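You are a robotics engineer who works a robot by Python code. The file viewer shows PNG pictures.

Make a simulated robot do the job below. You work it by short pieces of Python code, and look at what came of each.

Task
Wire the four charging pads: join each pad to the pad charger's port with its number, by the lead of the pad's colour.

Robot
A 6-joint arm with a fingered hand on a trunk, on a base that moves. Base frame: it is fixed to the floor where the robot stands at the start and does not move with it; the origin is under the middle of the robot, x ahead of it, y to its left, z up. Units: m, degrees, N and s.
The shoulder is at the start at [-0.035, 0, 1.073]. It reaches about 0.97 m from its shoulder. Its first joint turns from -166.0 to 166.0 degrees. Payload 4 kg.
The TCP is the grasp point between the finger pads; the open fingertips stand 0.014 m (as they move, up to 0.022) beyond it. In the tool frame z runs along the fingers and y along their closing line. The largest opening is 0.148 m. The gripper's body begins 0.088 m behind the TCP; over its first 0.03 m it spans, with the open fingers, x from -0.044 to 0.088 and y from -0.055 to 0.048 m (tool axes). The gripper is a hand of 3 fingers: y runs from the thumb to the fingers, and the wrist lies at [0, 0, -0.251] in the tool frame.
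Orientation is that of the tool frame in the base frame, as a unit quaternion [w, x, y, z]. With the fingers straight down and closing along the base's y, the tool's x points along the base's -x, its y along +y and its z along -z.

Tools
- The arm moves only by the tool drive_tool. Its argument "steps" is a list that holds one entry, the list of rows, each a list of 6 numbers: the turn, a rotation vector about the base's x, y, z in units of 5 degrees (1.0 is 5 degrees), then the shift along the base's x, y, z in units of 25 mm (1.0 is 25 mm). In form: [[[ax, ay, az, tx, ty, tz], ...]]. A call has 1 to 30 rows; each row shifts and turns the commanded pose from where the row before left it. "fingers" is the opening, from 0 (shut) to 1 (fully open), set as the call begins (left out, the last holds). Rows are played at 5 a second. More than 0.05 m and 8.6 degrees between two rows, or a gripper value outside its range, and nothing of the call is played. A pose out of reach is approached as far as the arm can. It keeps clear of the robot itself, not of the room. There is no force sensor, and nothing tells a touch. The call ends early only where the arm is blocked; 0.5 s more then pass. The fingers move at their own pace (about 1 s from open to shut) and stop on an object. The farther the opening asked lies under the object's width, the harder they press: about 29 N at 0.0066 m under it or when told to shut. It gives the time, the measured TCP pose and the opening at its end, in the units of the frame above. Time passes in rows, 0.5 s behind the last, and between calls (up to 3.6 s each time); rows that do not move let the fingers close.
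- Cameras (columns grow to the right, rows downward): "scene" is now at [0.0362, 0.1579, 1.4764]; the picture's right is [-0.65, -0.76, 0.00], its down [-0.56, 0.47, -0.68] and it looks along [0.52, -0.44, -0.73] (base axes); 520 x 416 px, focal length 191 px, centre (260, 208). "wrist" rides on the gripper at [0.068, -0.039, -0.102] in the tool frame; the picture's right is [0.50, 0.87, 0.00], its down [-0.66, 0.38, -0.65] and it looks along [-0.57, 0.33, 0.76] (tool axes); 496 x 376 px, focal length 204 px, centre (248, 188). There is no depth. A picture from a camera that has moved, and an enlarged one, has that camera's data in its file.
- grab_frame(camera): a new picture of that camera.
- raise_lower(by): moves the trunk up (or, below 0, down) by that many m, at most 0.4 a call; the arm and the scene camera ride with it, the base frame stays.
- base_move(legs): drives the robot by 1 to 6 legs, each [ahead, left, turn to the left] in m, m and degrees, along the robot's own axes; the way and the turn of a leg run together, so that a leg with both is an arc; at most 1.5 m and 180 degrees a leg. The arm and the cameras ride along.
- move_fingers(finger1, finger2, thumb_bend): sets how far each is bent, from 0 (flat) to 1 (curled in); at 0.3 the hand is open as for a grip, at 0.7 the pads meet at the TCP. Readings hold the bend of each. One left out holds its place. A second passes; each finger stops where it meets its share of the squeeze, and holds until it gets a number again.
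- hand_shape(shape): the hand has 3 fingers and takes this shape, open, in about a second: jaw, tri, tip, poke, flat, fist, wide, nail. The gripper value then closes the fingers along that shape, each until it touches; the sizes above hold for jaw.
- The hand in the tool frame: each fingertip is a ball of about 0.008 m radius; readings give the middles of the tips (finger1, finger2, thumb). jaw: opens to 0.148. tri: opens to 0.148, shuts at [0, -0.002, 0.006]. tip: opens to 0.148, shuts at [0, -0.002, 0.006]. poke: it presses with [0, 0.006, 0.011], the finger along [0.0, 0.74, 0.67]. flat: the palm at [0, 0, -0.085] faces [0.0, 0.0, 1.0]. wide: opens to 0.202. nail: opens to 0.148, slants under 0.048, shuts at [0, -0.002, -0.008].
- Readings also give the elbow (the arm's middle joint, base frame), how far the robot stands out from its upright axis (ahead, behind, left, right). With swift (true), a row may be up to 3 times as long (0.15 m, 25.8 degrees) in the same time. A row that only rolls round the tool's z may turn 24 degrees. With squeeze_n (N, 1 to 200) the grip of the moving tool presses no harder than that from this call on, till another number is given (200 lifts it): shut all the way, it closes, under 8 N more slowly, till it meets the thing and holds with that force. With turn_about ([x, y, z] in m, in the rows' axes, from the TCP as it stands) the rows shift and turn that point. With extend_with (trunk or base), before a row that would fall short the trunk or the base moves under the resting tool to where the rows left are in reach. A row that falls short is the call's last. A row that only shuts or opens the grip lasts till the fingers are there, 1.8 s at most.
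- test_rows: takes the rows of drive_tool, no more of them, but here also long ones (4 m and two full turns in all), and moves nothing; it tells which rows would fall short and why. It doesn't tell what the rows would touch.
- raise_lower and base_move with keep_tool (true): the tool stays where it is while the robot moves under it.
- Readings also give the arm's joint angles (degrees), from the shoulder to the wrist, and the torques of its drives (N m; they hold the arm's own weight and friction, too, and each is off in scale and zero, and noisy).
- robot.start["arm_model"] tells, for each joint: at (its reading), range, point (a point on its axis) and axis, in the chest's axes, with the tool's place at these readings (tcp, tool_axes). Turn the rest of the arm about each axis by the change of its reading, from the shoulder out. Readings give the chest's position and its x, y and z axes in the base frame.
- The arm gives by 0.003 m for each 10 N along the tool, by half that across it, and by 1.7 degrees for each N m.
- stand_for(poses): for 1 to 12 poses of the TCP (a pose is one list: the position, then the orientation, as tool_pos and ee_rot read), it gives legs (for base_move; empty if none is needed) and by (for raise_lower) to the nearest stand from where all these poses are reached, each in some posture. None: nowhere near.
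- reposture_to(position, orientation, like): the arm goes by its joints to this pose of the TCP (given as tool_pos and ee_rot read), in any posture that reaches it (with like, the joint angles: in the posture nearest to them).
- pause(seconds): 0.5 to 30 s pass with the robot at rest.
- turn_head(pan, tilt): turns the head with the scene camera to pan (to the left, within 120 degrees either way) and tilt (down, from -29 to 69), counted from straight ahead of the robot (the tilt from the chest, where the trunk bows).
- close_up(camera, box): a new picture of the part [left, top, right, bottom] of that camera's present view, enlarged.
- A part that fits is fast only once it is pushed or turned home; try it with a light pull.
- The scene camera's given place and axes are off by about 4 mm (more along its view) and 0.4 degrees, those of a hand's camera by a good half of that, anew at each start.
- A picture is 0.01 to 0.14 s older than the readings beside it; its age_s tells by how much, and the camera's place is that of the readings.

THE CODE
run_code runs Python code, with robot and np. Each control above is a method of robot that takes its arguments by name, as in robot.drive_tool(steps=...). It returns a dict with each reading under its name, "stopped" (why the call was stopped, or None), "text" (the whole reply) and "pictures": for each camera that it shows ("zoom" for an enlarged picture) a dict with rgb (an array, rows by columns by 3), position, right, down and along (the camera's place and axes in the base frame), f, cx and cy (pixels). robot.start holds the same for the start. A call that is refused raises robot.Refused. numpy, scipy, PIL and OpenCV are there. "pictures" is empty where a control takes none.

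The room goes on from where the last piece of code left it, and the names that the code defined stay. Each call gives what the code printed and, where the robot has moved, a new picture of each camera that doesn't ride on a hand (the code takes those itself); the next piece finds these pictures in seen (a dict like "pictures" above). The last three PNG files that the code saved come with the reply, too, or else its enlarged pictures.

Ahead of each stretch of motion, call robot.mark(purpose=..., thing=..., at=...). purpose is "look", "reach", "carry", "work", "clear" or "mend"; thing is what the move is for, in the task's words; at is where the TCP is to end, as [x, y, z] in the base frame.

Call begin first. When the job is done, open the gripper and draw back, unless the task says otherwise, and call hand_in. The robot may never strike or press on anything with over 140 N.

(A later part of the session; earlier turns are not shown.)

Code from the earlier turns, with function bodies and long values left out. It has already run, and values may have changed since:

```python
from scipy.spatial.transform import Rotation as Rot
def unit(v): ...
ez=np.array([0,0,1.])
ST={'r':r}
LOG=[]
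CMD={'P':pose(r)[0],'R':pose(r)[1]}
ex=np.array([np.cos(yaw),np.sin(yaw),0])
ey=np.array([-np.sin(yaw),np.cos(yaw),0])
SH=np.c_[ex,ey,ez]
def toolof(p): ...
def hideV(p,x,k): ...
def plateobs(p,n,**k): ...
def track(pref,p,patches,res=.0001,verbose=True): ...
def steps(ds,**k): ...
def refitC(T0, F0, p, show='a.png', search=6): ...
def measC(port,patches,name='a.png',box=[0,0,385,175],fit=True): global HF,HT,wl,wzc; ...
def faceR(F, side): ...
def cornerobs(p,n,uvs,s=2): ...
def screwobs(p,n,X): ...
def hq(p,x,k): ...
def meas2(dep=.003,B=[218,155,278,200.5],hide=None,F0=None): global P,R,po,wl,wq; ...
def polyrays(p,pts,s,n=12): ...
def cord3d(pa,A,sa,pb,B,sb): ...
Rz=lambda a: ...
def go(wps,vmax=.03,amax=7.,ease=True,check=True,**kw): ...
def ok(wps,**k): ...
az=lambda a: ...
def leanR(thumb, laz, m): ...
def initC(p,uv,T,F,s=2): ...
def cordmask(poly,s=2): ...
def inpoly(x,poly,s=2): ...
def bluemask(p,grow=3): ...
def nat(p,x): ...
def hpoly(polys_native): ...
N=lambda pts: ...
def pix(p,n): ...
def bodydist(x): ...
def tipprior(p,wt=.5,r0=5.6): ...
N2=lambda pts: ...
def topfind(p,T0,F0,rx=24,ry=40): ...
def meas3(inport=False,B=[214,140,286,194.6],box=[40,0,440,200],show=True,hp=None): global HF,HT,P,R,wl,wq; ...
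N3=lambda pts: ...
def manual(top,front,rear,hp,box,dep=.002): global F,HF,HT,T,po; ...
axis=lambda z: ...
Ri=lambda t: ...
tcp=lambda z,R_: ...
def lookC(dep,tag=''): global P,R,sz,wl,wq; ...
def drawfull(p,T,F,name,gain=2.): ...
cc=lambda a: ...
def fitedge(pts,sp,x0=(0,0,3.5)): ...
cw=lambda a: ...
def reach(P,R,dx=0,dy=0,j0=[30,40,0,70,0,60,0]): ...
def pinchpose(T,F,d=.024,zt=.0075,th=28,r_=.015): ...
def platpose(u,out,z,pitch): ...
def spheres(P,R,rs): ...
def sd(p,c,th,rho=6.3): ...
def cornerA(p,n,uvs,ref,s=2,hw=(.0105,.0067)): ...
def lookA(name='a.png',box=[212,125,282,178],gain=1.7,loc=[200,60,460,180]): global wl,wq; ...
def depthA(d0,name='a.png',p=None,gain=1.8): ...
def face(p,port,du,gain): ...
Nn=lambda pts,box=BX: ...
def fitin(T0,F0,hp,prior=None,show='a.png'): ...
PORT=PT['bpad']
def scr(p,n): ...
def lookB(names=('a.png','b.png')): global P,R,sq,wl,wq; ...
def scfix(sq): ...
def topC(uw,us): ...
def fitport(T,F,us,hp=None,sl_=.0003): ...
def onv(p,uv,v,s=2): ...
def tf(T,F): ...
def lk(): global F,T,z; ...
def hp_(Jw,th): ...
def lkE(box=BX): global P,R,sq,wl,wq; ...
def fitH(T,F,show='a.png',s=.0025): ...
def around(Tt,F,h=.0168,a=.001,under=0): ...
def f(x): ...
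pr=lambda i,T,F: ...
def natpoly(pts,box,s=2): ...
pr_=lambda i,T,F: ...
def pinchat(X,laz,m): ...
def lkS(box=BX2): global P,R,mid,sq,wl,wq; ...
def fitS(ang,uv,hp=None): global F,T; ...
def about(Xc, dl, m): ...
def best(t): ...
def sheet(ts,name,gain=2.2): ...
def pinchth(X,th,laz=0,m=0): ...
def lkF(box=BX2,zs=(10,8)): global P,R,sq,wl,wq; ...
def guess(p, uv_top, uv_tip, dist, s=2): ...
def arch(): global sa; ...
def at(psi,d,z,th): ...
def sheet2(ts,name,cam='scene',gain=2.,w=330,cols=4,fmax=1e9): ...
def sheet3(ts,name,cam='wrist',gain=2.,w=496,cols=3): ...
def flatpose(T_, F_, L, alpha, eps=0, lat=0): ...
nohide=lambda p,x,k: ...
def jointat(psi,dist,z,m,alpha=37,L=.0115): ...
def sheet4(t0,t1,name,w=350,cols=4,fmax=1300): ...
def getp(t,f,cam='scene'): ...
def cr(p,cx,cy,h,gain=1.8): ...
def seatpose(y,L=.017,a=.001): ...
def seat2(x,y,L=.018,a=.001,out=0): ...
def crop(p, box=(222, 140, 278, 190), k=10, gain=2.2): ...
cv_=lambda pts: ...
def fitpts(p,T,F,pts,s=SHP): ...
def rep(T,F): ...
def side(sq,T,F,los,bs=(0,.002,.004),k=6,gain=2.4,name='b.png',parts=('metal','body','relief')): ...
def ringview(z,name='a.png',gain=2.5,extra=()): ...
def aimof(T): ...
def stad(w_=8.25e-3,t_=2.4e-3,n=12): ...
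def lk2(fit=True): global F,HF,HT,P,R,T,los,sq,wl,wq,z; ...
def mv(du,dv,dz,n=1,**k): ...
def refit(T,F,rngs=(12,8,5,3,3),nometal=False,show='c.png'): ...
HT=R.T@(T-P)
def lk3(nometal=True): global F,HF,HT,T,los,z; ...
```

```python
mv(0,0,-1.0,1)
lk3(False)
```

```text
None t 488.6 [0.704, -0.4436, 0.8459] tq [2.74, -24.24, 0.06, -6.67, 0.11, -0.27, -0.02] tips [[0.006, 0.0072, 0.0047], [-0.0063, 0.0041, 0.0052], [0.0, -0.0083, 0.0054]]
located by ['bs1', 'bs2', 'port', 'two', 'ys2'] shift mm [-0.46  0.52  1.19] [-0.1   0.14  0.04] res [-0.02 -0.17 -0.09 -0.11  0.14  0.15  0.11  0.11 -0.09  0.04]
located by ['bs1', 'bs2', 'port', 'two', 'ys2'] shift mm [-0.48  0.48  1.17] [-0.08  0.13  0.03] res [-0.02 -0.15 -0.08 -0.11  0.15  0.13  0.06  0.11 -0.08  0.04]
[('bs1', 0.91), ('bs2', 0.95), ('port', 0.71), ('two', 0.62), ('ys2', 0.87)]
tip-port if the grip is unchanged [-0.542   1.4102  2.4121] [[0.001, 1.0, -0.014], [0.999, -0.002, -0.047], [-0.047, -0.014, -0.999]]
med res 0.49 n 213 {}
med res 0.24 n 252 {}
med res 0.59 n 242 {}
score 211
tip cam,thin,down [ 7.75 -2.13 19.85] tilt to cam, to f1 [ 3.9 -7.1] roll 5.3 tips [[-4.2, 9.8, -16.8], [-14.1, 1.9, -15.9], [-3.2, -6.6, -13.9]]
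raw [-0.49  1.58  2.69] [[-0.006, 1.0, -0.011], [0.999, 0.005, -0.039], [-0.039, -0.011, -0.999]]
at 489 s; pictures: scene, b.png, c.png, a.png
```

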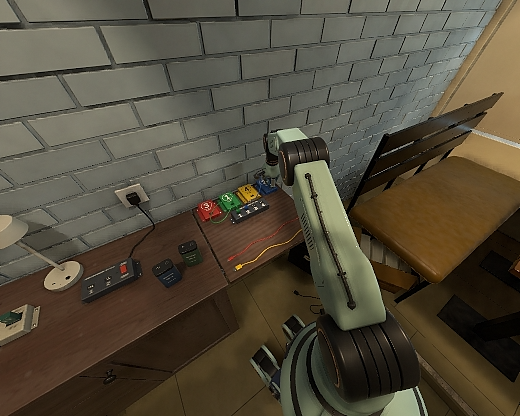

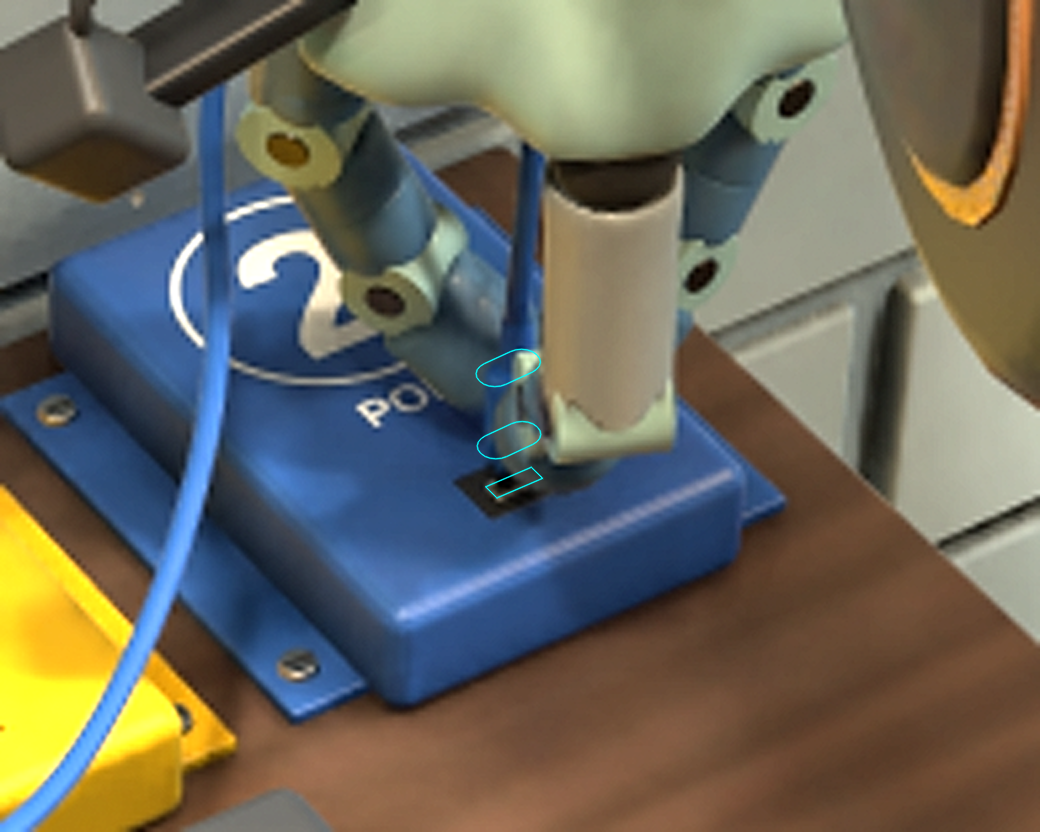

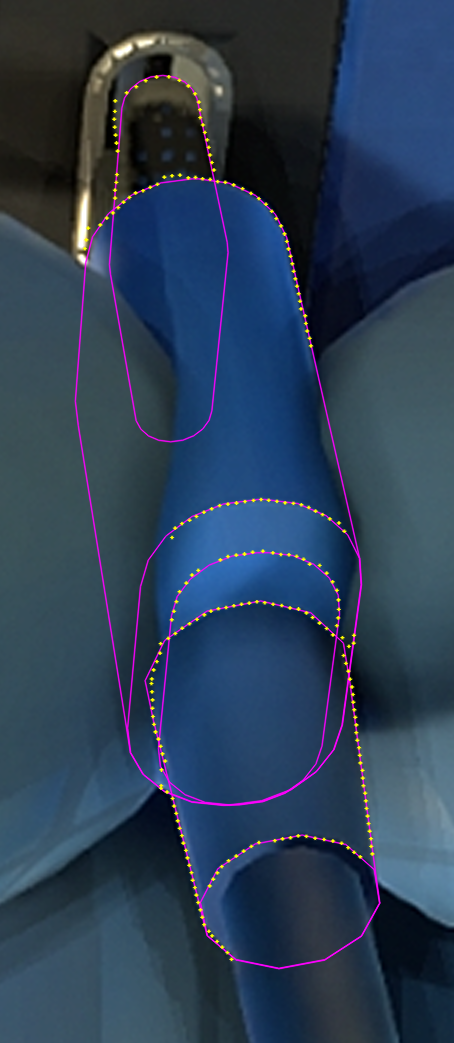

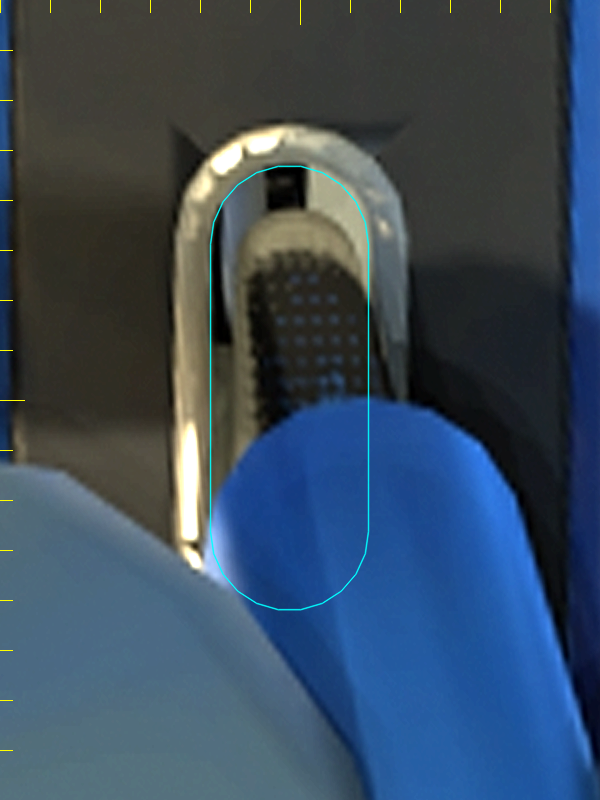

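```python
def wr(du,dv,dz=0.):
    # fine step of the plug's tip by a turn about the wrist's centre
    C=CMD['P']+CMD['R']@np.array([0,0,-.251]);a=CMD['P']+CMD['R']@HT-C;d=(ex*du+ey*dv)*.001
    Q=Rot.from_rotvec(np.cross(a,d)/(a@a)).as_matrix()
    return go([(C+Q@(CMD['P']-C)+ez*dz*.001,Q@CMD['R'])],check=False)
wr(0,.38)
lk3(False)
```

```text
rows 1 t 488.9 pos [ 0.7028 -0.4435  0.847 ] err mm [-0.8 -1.2  0.1] deg [ 0.05 -0.11 -0.28] j [30.5, 53.0, 0.0, 55.4, 3.2, 54.6, 0.8] tq [2.7, -23.82, 0.4, -6.88, 0.03, -0.27, 0.02] bend [0.7, 0.71, 0.69] tips [[0.006, 0.0072, 0.0047], [-0.0063, 0.0041, 0.0052], [0.0, -0.0083, 0.0054]]
located by ['bs1', 'bs2', 'port', 'two', 'ys2'] shift mm [-0.43  0.55  1.21] [-0.1   0.14  0.04] res [-0.01 -0.16 -0.1  -0.09  0.14  0.16  0.1   0.09 -0.08  0.03]
located by ['bs1', 'bs2', 'port', 'two', 'ys2'] shift mm [-0.45  0.52  1.18] [-0.08  0.12  0.03] res [-0.02 -0.15 -0.08 -0.1   0.15  0.13  0.07  0.11 -0.08  0.04]
[('bs1', 0.91), ('bs2', 0.95), ('port', 0.72), ('two', 0.62), ('ys2', 0.88)]
tip-port if the grip is unchanged [-0.5708  1.6181  2.6833] [[-0.006, 1.0, -0.011], [0.999, 0.005, -0.039], [-0.039, -0.012, -0.999]]
med res 0.53 n 211 {}
med res 0.23 n 253 {}
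med res 0.51 n 252 {}
score 217
tip cam,thin,down [ 7.69 -2.07 19.91] tilt to cam, to f1 [ 3.8 -6.9] roll 5.4 tips [[-4.1, 9.8, -16.8], [-14.1, 1.9, -15.9], [-3.2, -6.6, -14.0]]
raw [-0.49  1.56  2.63] [[-0.004, 1.0, -0.008], [0.999, 0.004, -0.04], [-0.04, -0.008, -0.999]]
at 489 s; pictures: scene, b.png, c.png, a.png
```

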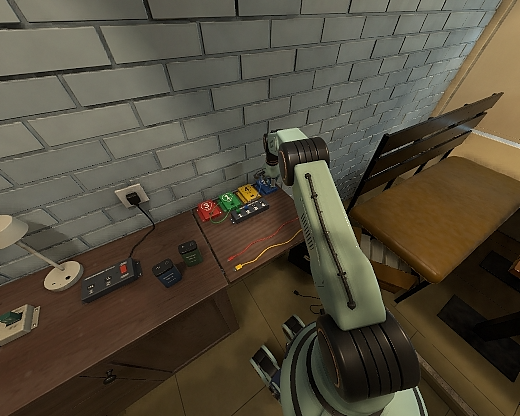

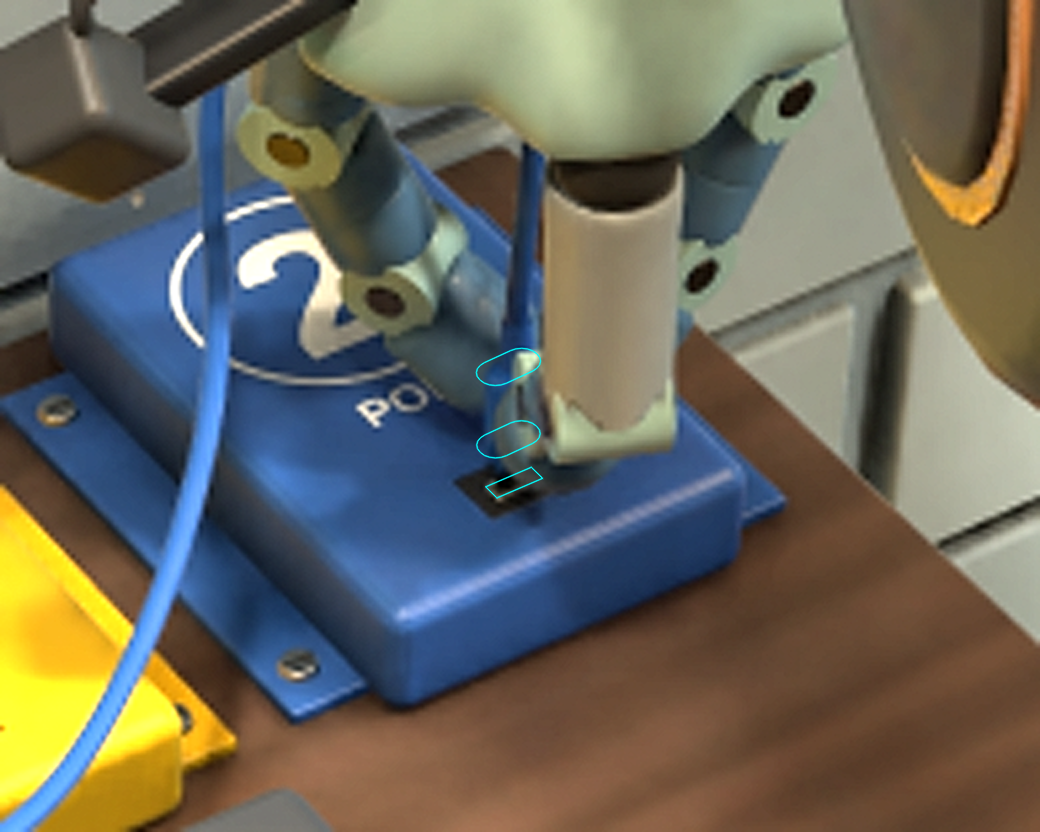

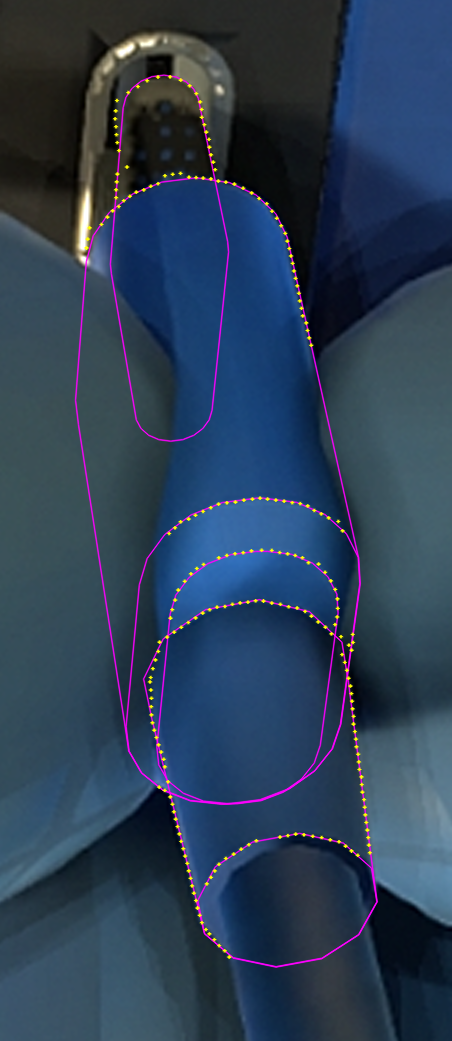

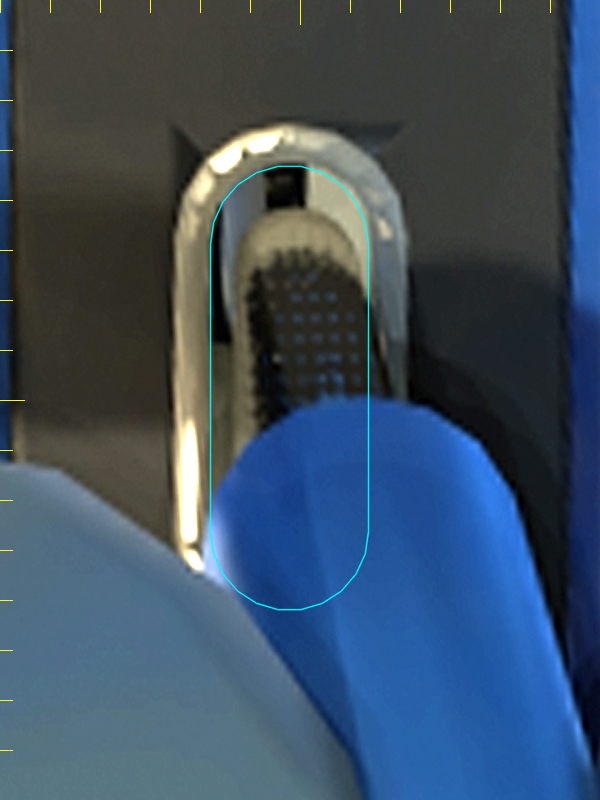

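```python
L=[p for p in LOG if p['cam']=='wrist' and p['tag']=='loc' and p['t']>482]
seen_={}
for p in L: seen_[p['t']]=p
L=list(seen_.values());print([p['t'] for p in L])
rad=unit((PORT-np.array([.066,-.079,0]))*[1,1,0]);tan=np.cross(ez,rad);B=np.c_[rad,tan,ez]
cm=[None,None,(-.49,-1.85,-.8),(-.1,0,-3.2),(.6,-.7,-.8),(-.1,-.5,1.6),None,(0,0,-3),(0,.5,2.3),(0,.25,1.3),(0,.4,-.4),(0,0,-1),(0,.38,0)]
prev=None
for p,c_ in zip(L,cm):
    Pp,Rp=toolof(p);tip=Pp+Rp@HT;wc=Pp+Rp@[0,0,-.251]
    if prev is not None: print(p['t'],'cmd',None if c_ is None else (B.T@(SH@np.array(c_))).round(2),'tip',(B.T@(tip-prev[0])*1000).round(2),'wrist',(B.T@(wc-prev[1])*1000).round(2),'read',(B.T@(p['P']-prev[2])*1000).round(1))
    prev=(tip,wc,p['P'])
print(ST['r']['text'])
```

```text
[482.8, 483.6, 484.1, 484.8, 485.3, 485.6, 486.3, 487.0, 487.4, 487.9, 488.2, 488.6, 488.9]
483.6 cmd None tip [-2.96  4.28 -7.83] wrist [ 8.85 -1.34 -6.33] read [-1.   2.6 -8.8]
484.1 cmd [ 0.23 -1.9  -0.8 ] tip [ 0.86 -2.26  0.06] wrist [ 0.45 -2.62  0.01] read [ 1.8 -2.6  0.9]
484.8 cmd [-0.09 -0.04 -3.2 ] tip [-1.03  0.07 -2.94] wrist [-0.94 -0.43 -2.94] read [-0.7  1.  -3.5]
485.3 cmd [ 0.82 -0.43 -0.8 ] tip [ 1.16 -0.29 -0.22] wrist [ 1.2   0.09 -0.21] read [-0.5 -1.   0.8]
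485.6 cmd [ 0.09 -0.5   1.6 ] tip [-0.17 -0.05  0.19] wrist [-0.05 -0.07  0.2 ] read [-0.2 -0.   0.2]
486.3 cmd None tip [ 0.35 -1.29  1.07] wrist [-4.65  9.28  0.45] read [2.  0.5 0.4]
487.0 cmd [ 0.  0. -3.] tip [-0.15  0.21 -1.63] wrist [-0.5   0.2  -1.67] read [-1.6 -0.2 -0.9]
487.4 cmd [-0.19  0.46  2.3 ] tip [-0.04  0.98  0.67] wrist [0.09 0.95 0.69] read [-0.3  0.4  0.1]
487.9 cmd [-0.09  0.23  1.3 ] tip [0.08 0.01 0.93] wrist [-0.    0.03  0.92] read [0.2 0.2 0.3]
488.2 cmd [-0.15  0.37 -0.4 ] tip [-0.05 -0.05  0.1 ] wrist [-0.04 -0.05  0.1 ] read [0. 0. 0.]
488.6 cmd [ 0.  0. -1.] tip [ 0.01 -0.06 -0.57] wrist [ 0.06 -0.12 -0.56] read [ 0.   0.  -0.5]
488.9 cmd [-0.14  0.35  0.  ] tip [-0.09  0.01 -0.  ] wrist [-0.05 -0.01  0.  ] read [-1.1 -0.5  1.1]
t: 488.9
tool_pos: [0.7028, -0.4435, 0.847]
ee_rot: [0.073, 0.873, 0.482, 0.021]
width: 0.0012
shape: fingers
bend: [0.7, 0.71, 0.69]
fingertips: [[0.006, 0.0072, 0.0047], [-0.0063, 0.0041, 0.0052], [0.0, -0.0083, 0.0054]]
joint angles: [30.5, 53.0, 0.0, 55.4, 3.2, 54.6, 0.8]
joint torques: [2.7, -23.82, 0.4, -6.88, 0.03, -0.27, 0.02]
elbow: [0.4007, -0.2449, 1.2176]
joints allow a turn about the tool's z of: [170.0, -170.0]
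trunk travel left (down, up): [-0.225, 0.092]
robot x, y, heading: [0.1291, -0.0757, -0.1]
stands out: [0.622, 0.303, 0.359, 0.412]
chest position: [0.0658, -0.0794, 1.0763]
chest axes: [[0.9856, 0.0, -0.1692], [0.0, 1.0, 0.0], [0.1692, 0.0, 0.9856]]
head pan, tilt: [-40.4, 47.0]
at 489 s; pictures: none, as the robot has not moved
```

```python
def wait(s=.6):
    r=robot.pause(seconds=s);ST['r']=r;print('t',r['t'],r['tool_pos'],'tq',r['joint torques'],'tips',r['fingertips']);return r
wait(.8)
lk3(False)
```

```text
t 489.7 [0.7028, -0.4435, 0.847] tq [2.37, -23.61, 0.25, -7.02, 0.04, -0.28, -0.01] tips [[0.006, 0.0072, 0.0047], [-0.0063, 0.0041, 0.0052], [0.0, -0.0083, 0.0054]]
located by ['bs1', 'bs2', 'port', 'two', 'ys2'] shift mm [-0.42  0.58  1.15] [-0.1   0.14  0.03] res [-0.02 -0.17 -0.09 -0.11  0.14  0.16  0.11  0.1  -0.09  0.05]
located by ['bs1', 'bs2', 'port', 'two', 'ys2'] shift mm [-0.45  0.56  1.13] [-0.09  0.13  0.02] res [-0.02 -0.15 -0.07 -0.11  0.15  0.13  0.07  0.11 -0.08  0.04]
[('bs1', 0.9), ('bs2', 0.95), ('port', 0.72), ('two', 0.62), ('ys2', 0.88)]
tip-port if the grip is unchanged [-0.5187  1.5894  2.5809] [[-0.004, 1.0, -0.008], [0.999, 0.003, -0.04], [-0.04, -0.008, -0.999]]
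med res 0.49 n 210 {}
med res 0.24 n 253 {}
med res 0.53 n 242 {}
score 216
tip cam,thin,down [ 7.7  -2.04 19.84] tilt to cam, to f1 [ 3.7 -6.9] roll 5.4 tips [[-4.2, 9.8, -16.7], [-14.1, 1.9, -15.8], [-3.2, -6.6, -13.9]]
raw [-0.5   1.62  2.66] [[-0.004, 1.0, -0.007], [0.999, 0.004, -0.041], [-0.041, -0.007, -0.999]]
at 490 s; pictures: scene, b.png, c.png, a.png
```

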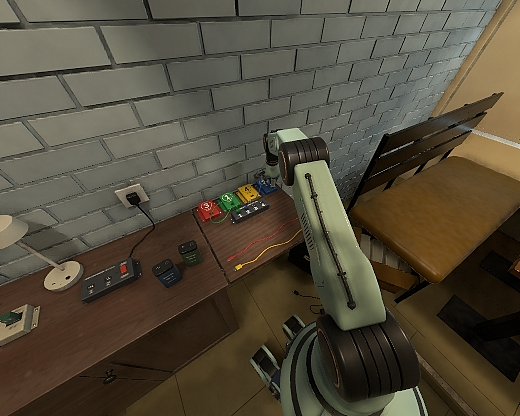

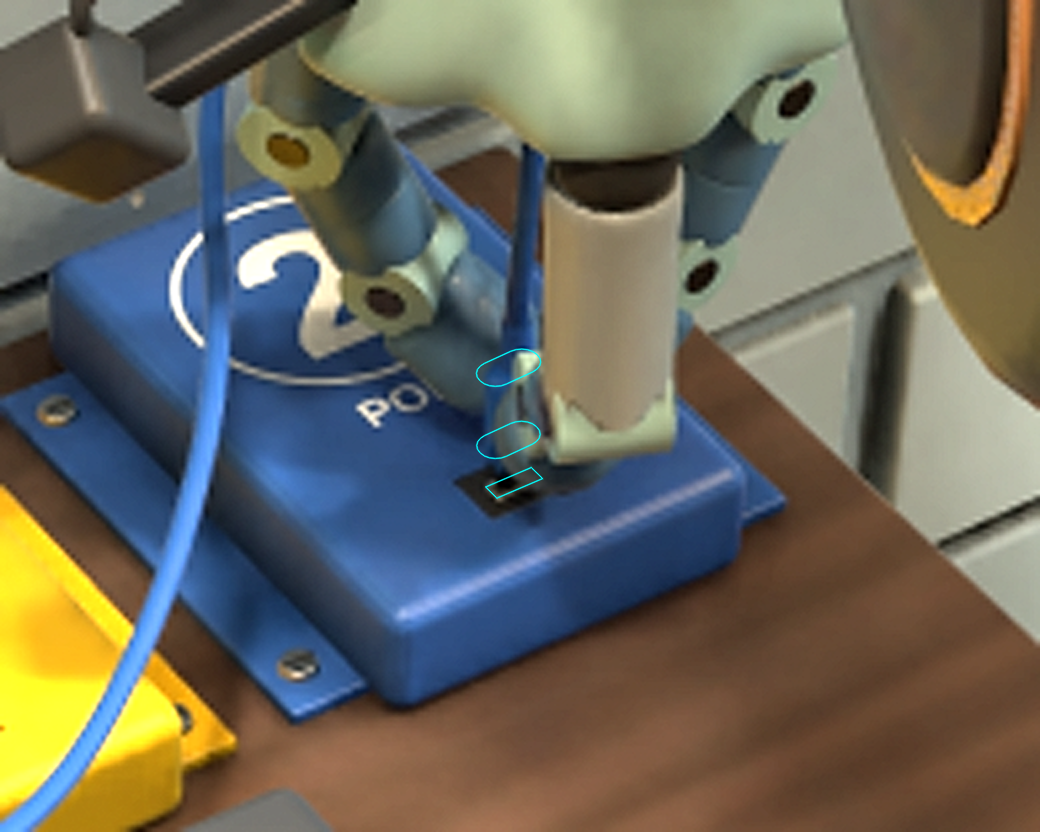

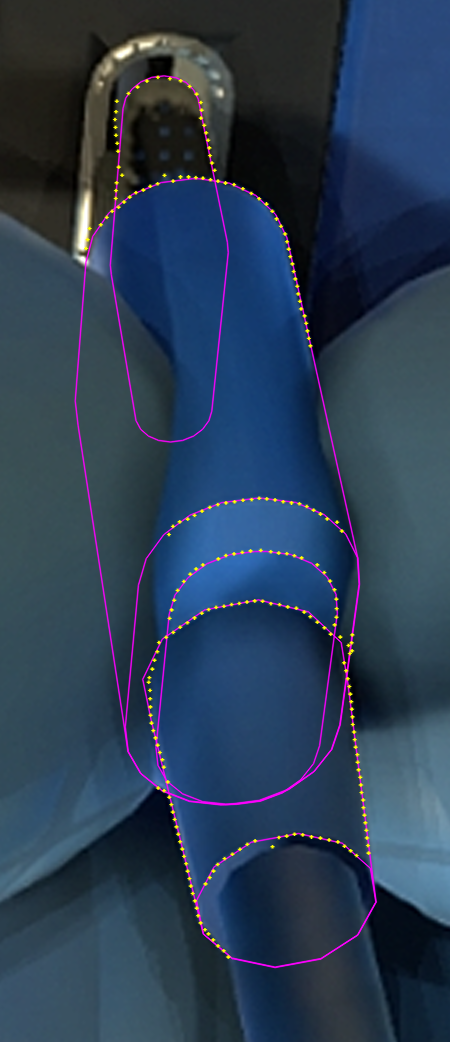

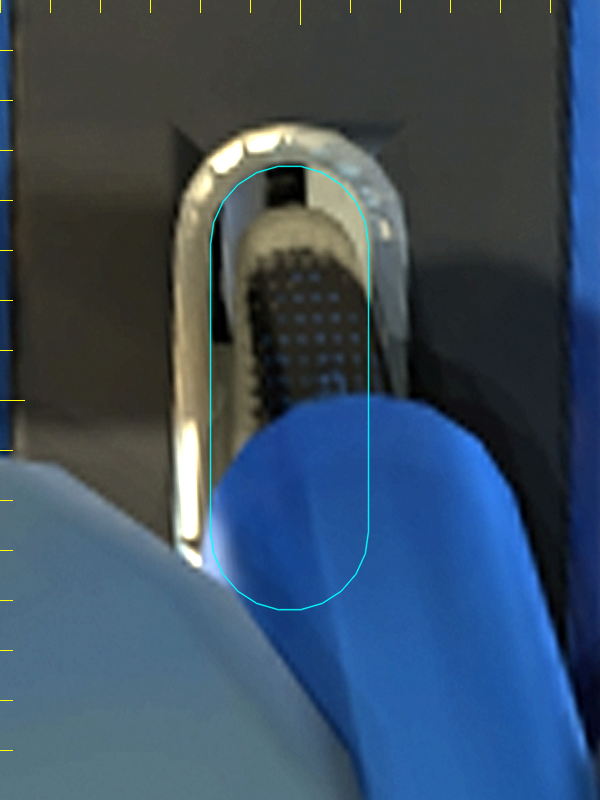

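```python
wr(0,.35)
lk3(False)
```

```text
rows 1 t 490.0 pos [ 0.7028 -0.4435  0.847 ] err mm [-0.8 -1.5  0.1] deg [-0.02 -0.1  -0.29] j [30.5, 53.1, 0.0, 55.4, 3.2, 54.6, 0.8] tq [2.7, -23.53, 0.04, -6.99, 0.02, -0.28, 0.0] bend [0.7, 0.71, 0.69] tips [[0.006, 0.0072, 0.0047], [-0.0063, 0.0041, 0.0052], [0.0, -0.0083, 0.0054]]
located by ['bs1', 'bs2', 'port', 'two', 'ys2'] shift mm [-0.42  0.58  1.15] [-0.1   0.14  0.03] res [-0.02 -0.17 -0.09 -0.11  0.14  0.16  0.11  0.1  -0.09  0.05]
located by ['bs1', 'bs2', 'port', 'two', 'ys2'] shift mm [-0.45  0.55  1.13] [-0.09  0.13  0.02] res [-0.02 -0.16 -0.08 -0.11  0.15  0.13  0.07  0.11 -0.08  0.04]
[('bs1', 0.9), ('bs2', 0.95), ('port', 0.72), ('two', 0.62), ('ys2', 0.88)]
tip-port if the grip is unchanged [-0.4998  1.609   2.6587] [[-0.004, 1.0, -0.007], [0.999, 0.004, -0.041], [-0.041, -0.007, -0.999]]
med res 0.42 n 207 {}
med res 0.23 n 253 {}
med res 0.62 n 242 {}
score 216
tip cam,thin,down [ 7.69 -2.04 19.88] tilt to cam, to f1 [ 3.8 -6.9] roll 5.4 tips [[-4.2, 9.8, -16.8], [-14.1, 1.9, -15.8], [-3.2, -6.6, -14.0]]
raw [-0.5   1.6   2.62] [[-0.003, 1.0, -0.007], [0.999, 0.003, -0.04], [-0.04, -0.007, -0.999]]
at 490 s; pictures: scene, b.png, c.png, a.png
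```

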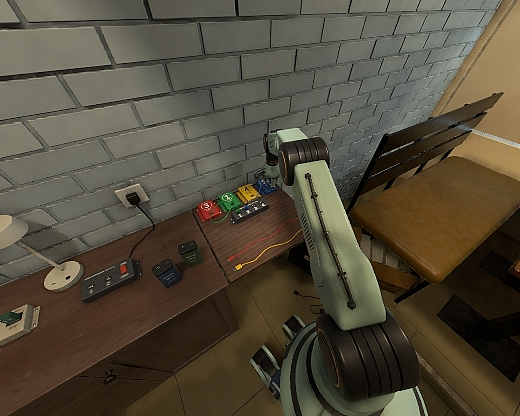

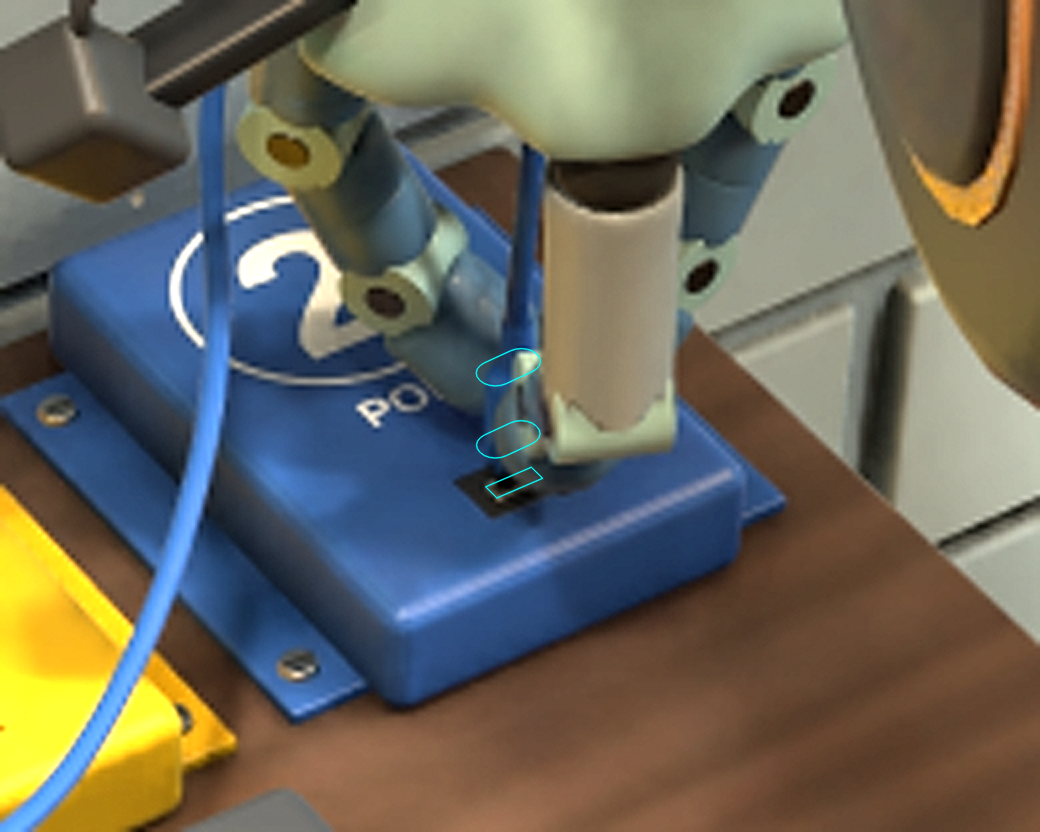

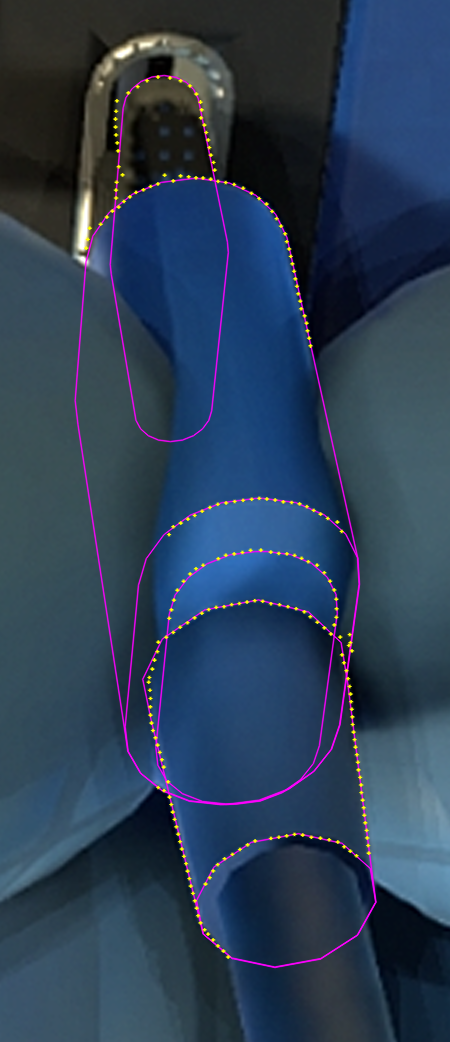

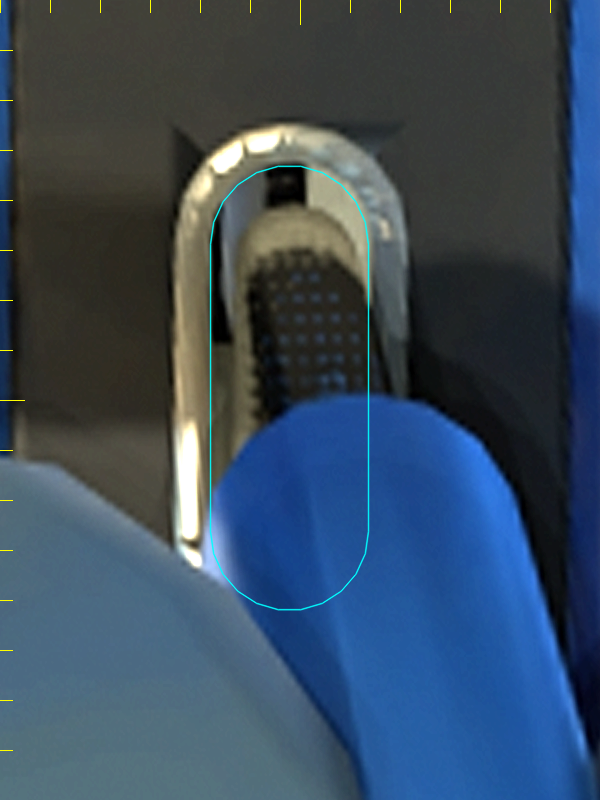

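```python
C_=CMD['P']+CMD['R']@np.array([0,0,-.251]);a_=CMD['P']+CMD['R']@HT-C_;Q=Rot.from_rotvec(np.cross(a_,-ey*.00038)/(a_@a_)).as_matrix()
go([(C_+Q@(CMD['P']-C_)-ez*.0016-tan*.00025,Q@CMD['R'])],check=False)
lk3(False)
```

```text
rows 1 t 490.5 pos [ 0.7046 -0.4438  0.8455] err mm [ 1.2 -1.2  0.2] deg [ 0.06 -0.11 -0.28] j [30.5, 53.3, 0.0, 55.1, 3.2, 54.7, 0.8] tq [2.65, -22.98, -0.1, -6.69, 0.1, -0.31, 0.0] bend [0.7, 0.71, 0.69] tips [[0.006, 0.0072, 0.0047], [-0.0063, 0.0041, 0.0052], [0.0, -0.0083, 0.0054]]
located by ['bs1', 'bs2', 'two', 'ys2'] shift mm [-0.37  1.24  1.69] [-0.09  0.05 -0.01] res [ 0.01 -0.1  -0.07 -0.11  0.16  0.18 -0.07  0.05]
located by ['bs1', 'bs2', 'two', 'ys2'] shift mm [-0.38  1.17  1.64] [-0.06  0.03 -0.02] res [ 0.   -0.08 -0.05 -0.09  0.11  0.13 -0.04  0.05]
[('bs1', 0.92), ('bs2', 0.95), ('port', 0.59, 'no'), ('two', 0.66), ('ys2', 0.89)]
tip-port if the grip is unchanged [0.104  1.0443 1.3634] [[-0.003, 1.0, -0.006], [0.999, 0.003, -0.041], [-0.04, -0.006, -0.999]]
med res 0.41 n 201 {}
med res 0.21 n 227 {}
med res 0.61 n 238 {}
score 196
tip cam,thin,down [ 8.29 -2.58 19.51] tilt to cam, to f1 [ 6.1 -8.6] roll 5.4 tips [[-4.2, 9.8, -17.0], [-14.1, 1.9, -16.2], [-3.2, -6.5, -13.6]]
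raw [-0.53  1.61  1.6 ] [[-0.008, 0.999, -0.041], [1.0, 0.008, -0.004], [-0.003, -0.041, -0.999]]
at 490 s; pictures: scene, b.png, c.png, a.png
```

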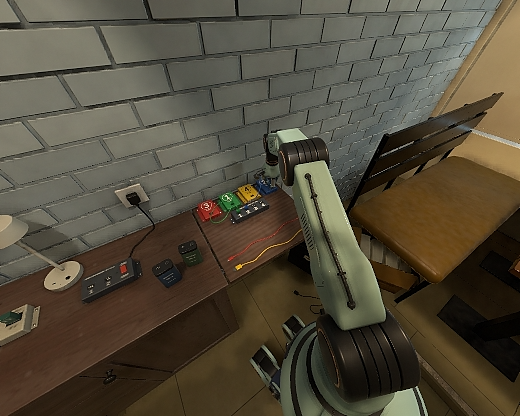

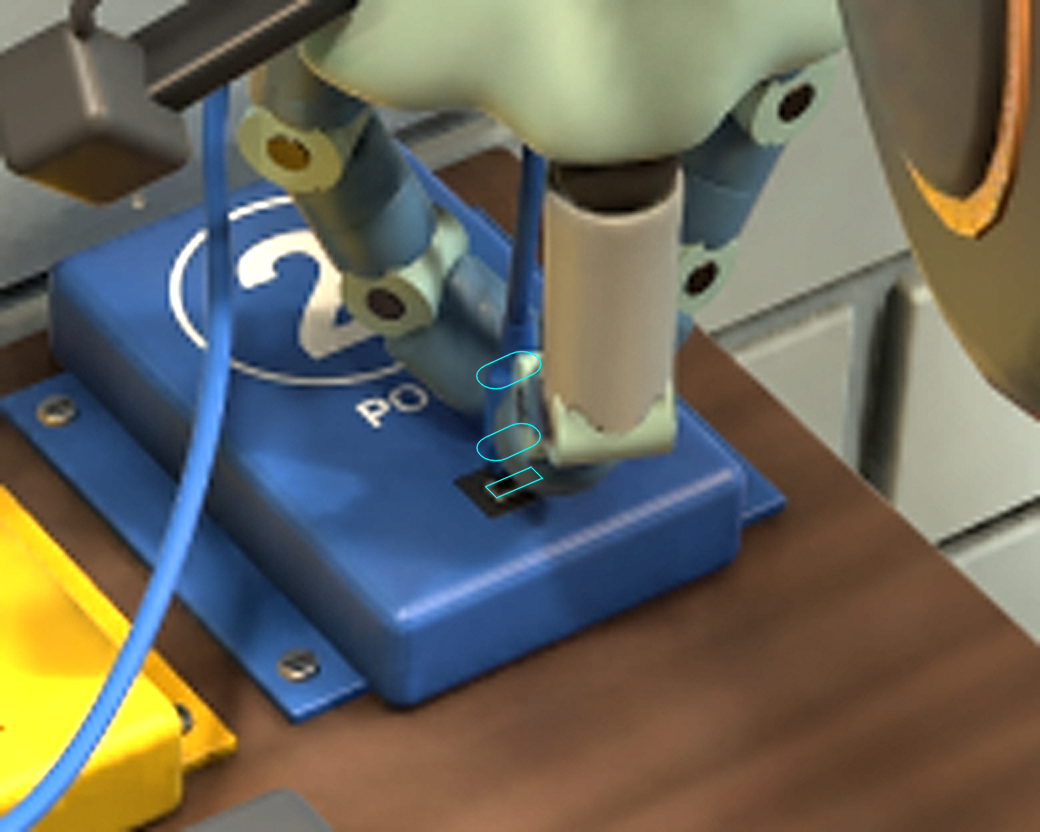

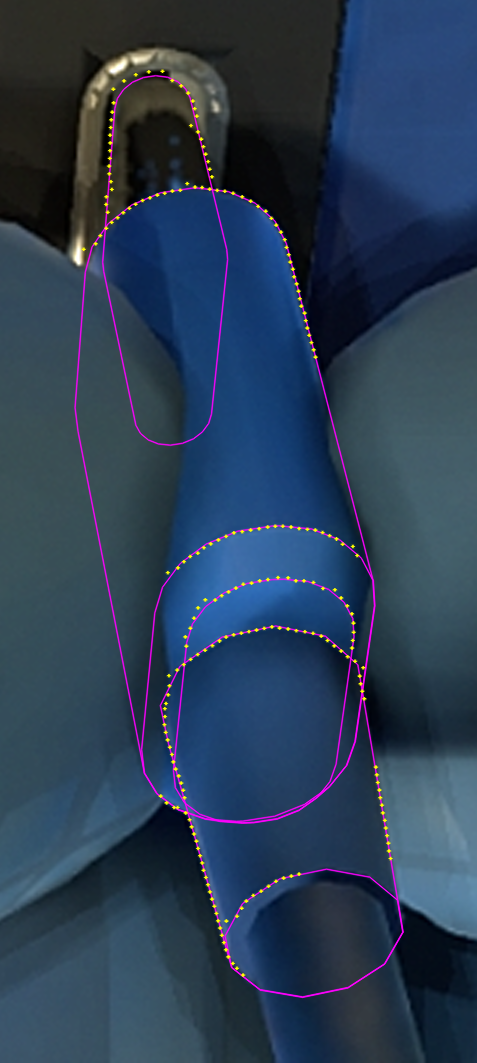

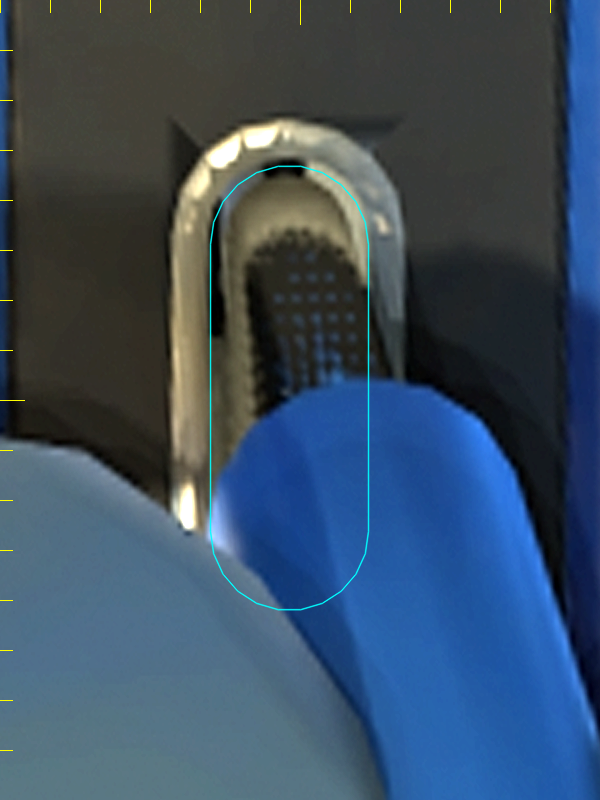

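```python
mv(-.5,.1,-2.2,1)
lk3()
```

```text
None t 490.9 [0.7041, -0.4432, 0.8432] tq [2.25, -21.84, -0.02, -5.78, 0.14, -0.18, -0.05] tips [[0.006, 0.0072, 0.0047], [-0.0063, 0.0041, 0.0052], [0.0, -0.0083, 0.0054]]
located by ['bs1', 'bs2', 'two', 'ys2'] shift mm [-0.38  0.8   0.64] [-0.08  0.05 -0.04] res [ 0.   -0.12 -0.06 -0.1   0.15  0.16 -0.07  0.07]
located by ['bs1', 'bs2', 'two', 'ys2'] shift mm [-0.4   0.79  0.66] [-0.07  0.04 -0.04] res [ 0.01 -0.11 -0.06 -0.09  0.13  0.15 -0.06  0.05]
[('bs1', 0.91), ('bs2', 0.94), ('port', 0.53, 'no'), ('two', 0.64), ('ys2', 0.88)]
tip-port if the grip is unchanged [-1.393   1.8824  0.2623] [[-0.009, 0.999, -0.039], [1.0, 0.008, -0.004], [-0.003, -0.039, -0.999]]
med res 0.68 n 164 {}
med res 0.14 n 198 {}
med res 0.19 n 195 {}
score 187
tip cam,thin,down [ 7.93 -1.72 19.11] tilt to cam, to f1 [ 5.9 -6.9] roll 6.2 tips [[-3.8, 9.5, -16.2], [-13.8, 1.8, -15.6], [-3.1, -6.8, -13.3]]
raw [-0.57  1.66  0.8 ] [[0.006, 1.0, -0.008], [1.0, -0.006, -0.005], [-0.005, -0.008, -1.0]]
at 491 s; pictures: scene, b.png, c.png, a.png
```

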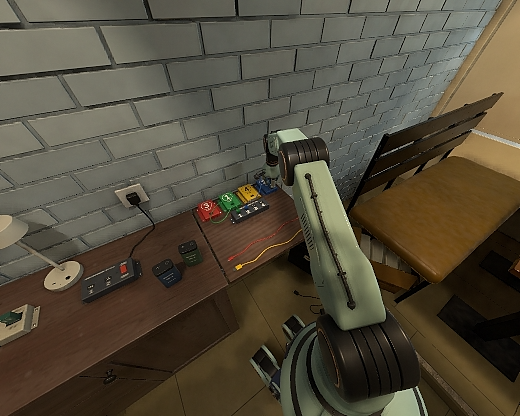

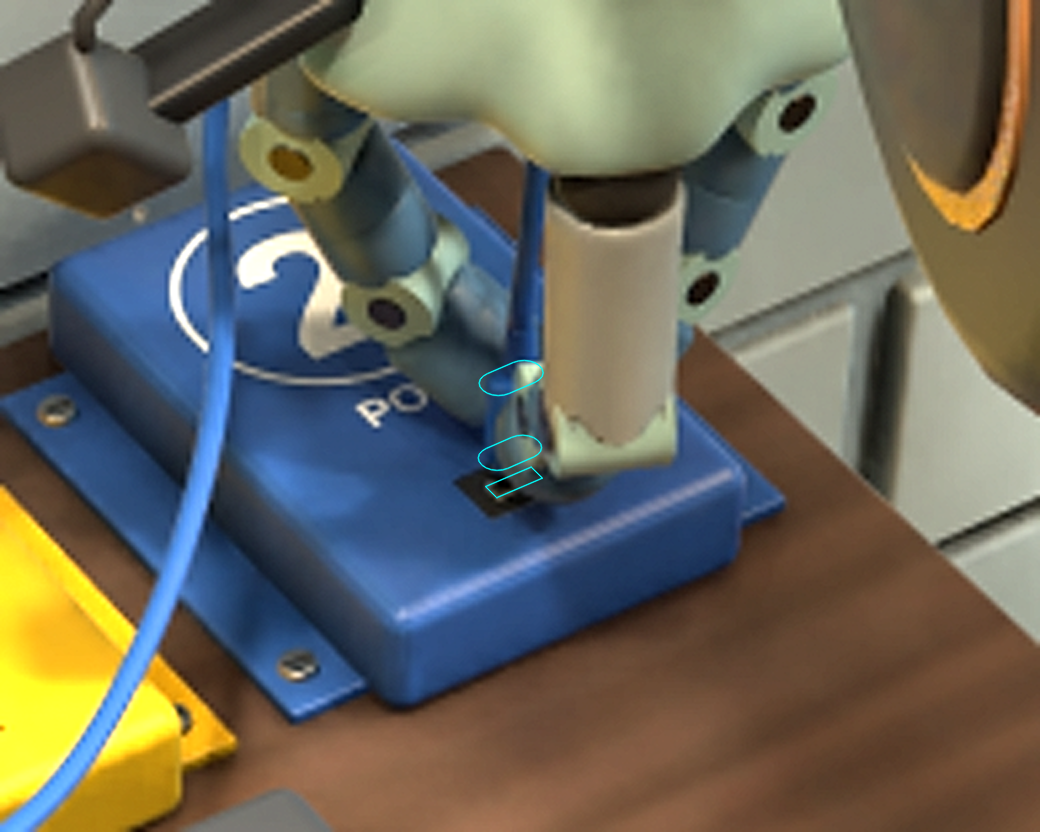

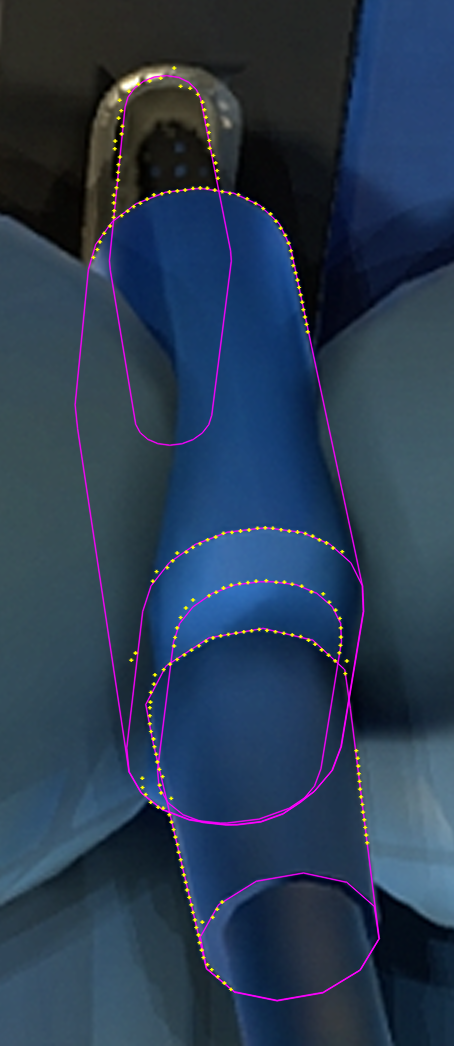

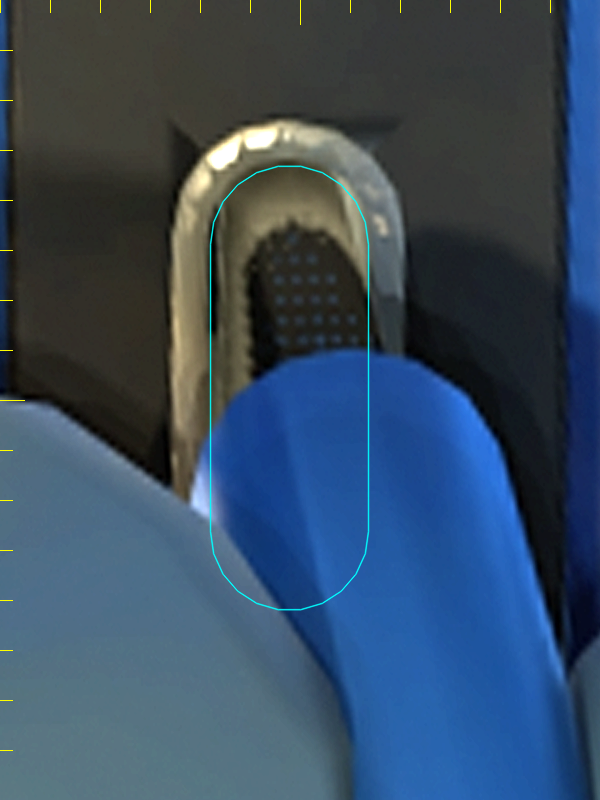

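```python
mv(0,0,-2.2,1)
lk3()
```

```text
None t 491.4 [0.7038, -0.4455, 0.8431] tq [2.23, -20.45, -0.01, -5.87, 0.15, -0.22, -0.03] tips [[0.006, 0.0072, 0.0047], [-0.0063, 0.0041, 0.0052], [-0.0008, -0.007, 0.0041]]
located by ['bs1', 'bs2', 'two', 'ys2'] shift mm [0.05 1.28 1.  ] [-0.07  0.04 -0.04] res [ 0.01 -0.1  -0.08 -0.09  0.13  0.15 -0.04  0.05]
located by ['bs1', 'bs2', 'two', 'ys2'] shift mm [0.04 1.23 0.94] [-0.05  0.02 -0.04] res [-0.   -0.09 -0.05 -0.08  0.11  0.11 -0.03  0.06]
[('bs1', 0.9), ('bs2', 0.94), ('port', 0.45, 'no'), ('two', 0.69), ('ys2', 0.88)]
tip-port if the grip is unchanged [-0.4956  1.5603  0.0214] [[0.006, 1.0, -0.007], [1.0, -0.006, -0.006], [-0.006, -0.007, -1.0]]
med res 0.46 n 156 {}
med res 0.33 n 151 {}
med res 0.68 n 184 {}
score 109
tip cam,thin,down [ 7.97 -1.61 17.52] tilt to cam, to f1 [ 3.5 -7.1] roll 6.2 tips [[-4.6, 9.7, -14.4], [-14.6, 1.9, -13.4], [-5.0, -6.0, -13.0]]
raw [-0.58  1.76  1.6 ] [[0.011, 1.0, -0.007], [0.999, -0.012, -0.048], [-0.048, -0.007, -0.999]]
at 491 s; pictures: scene, b.png, c.png, a.png
```

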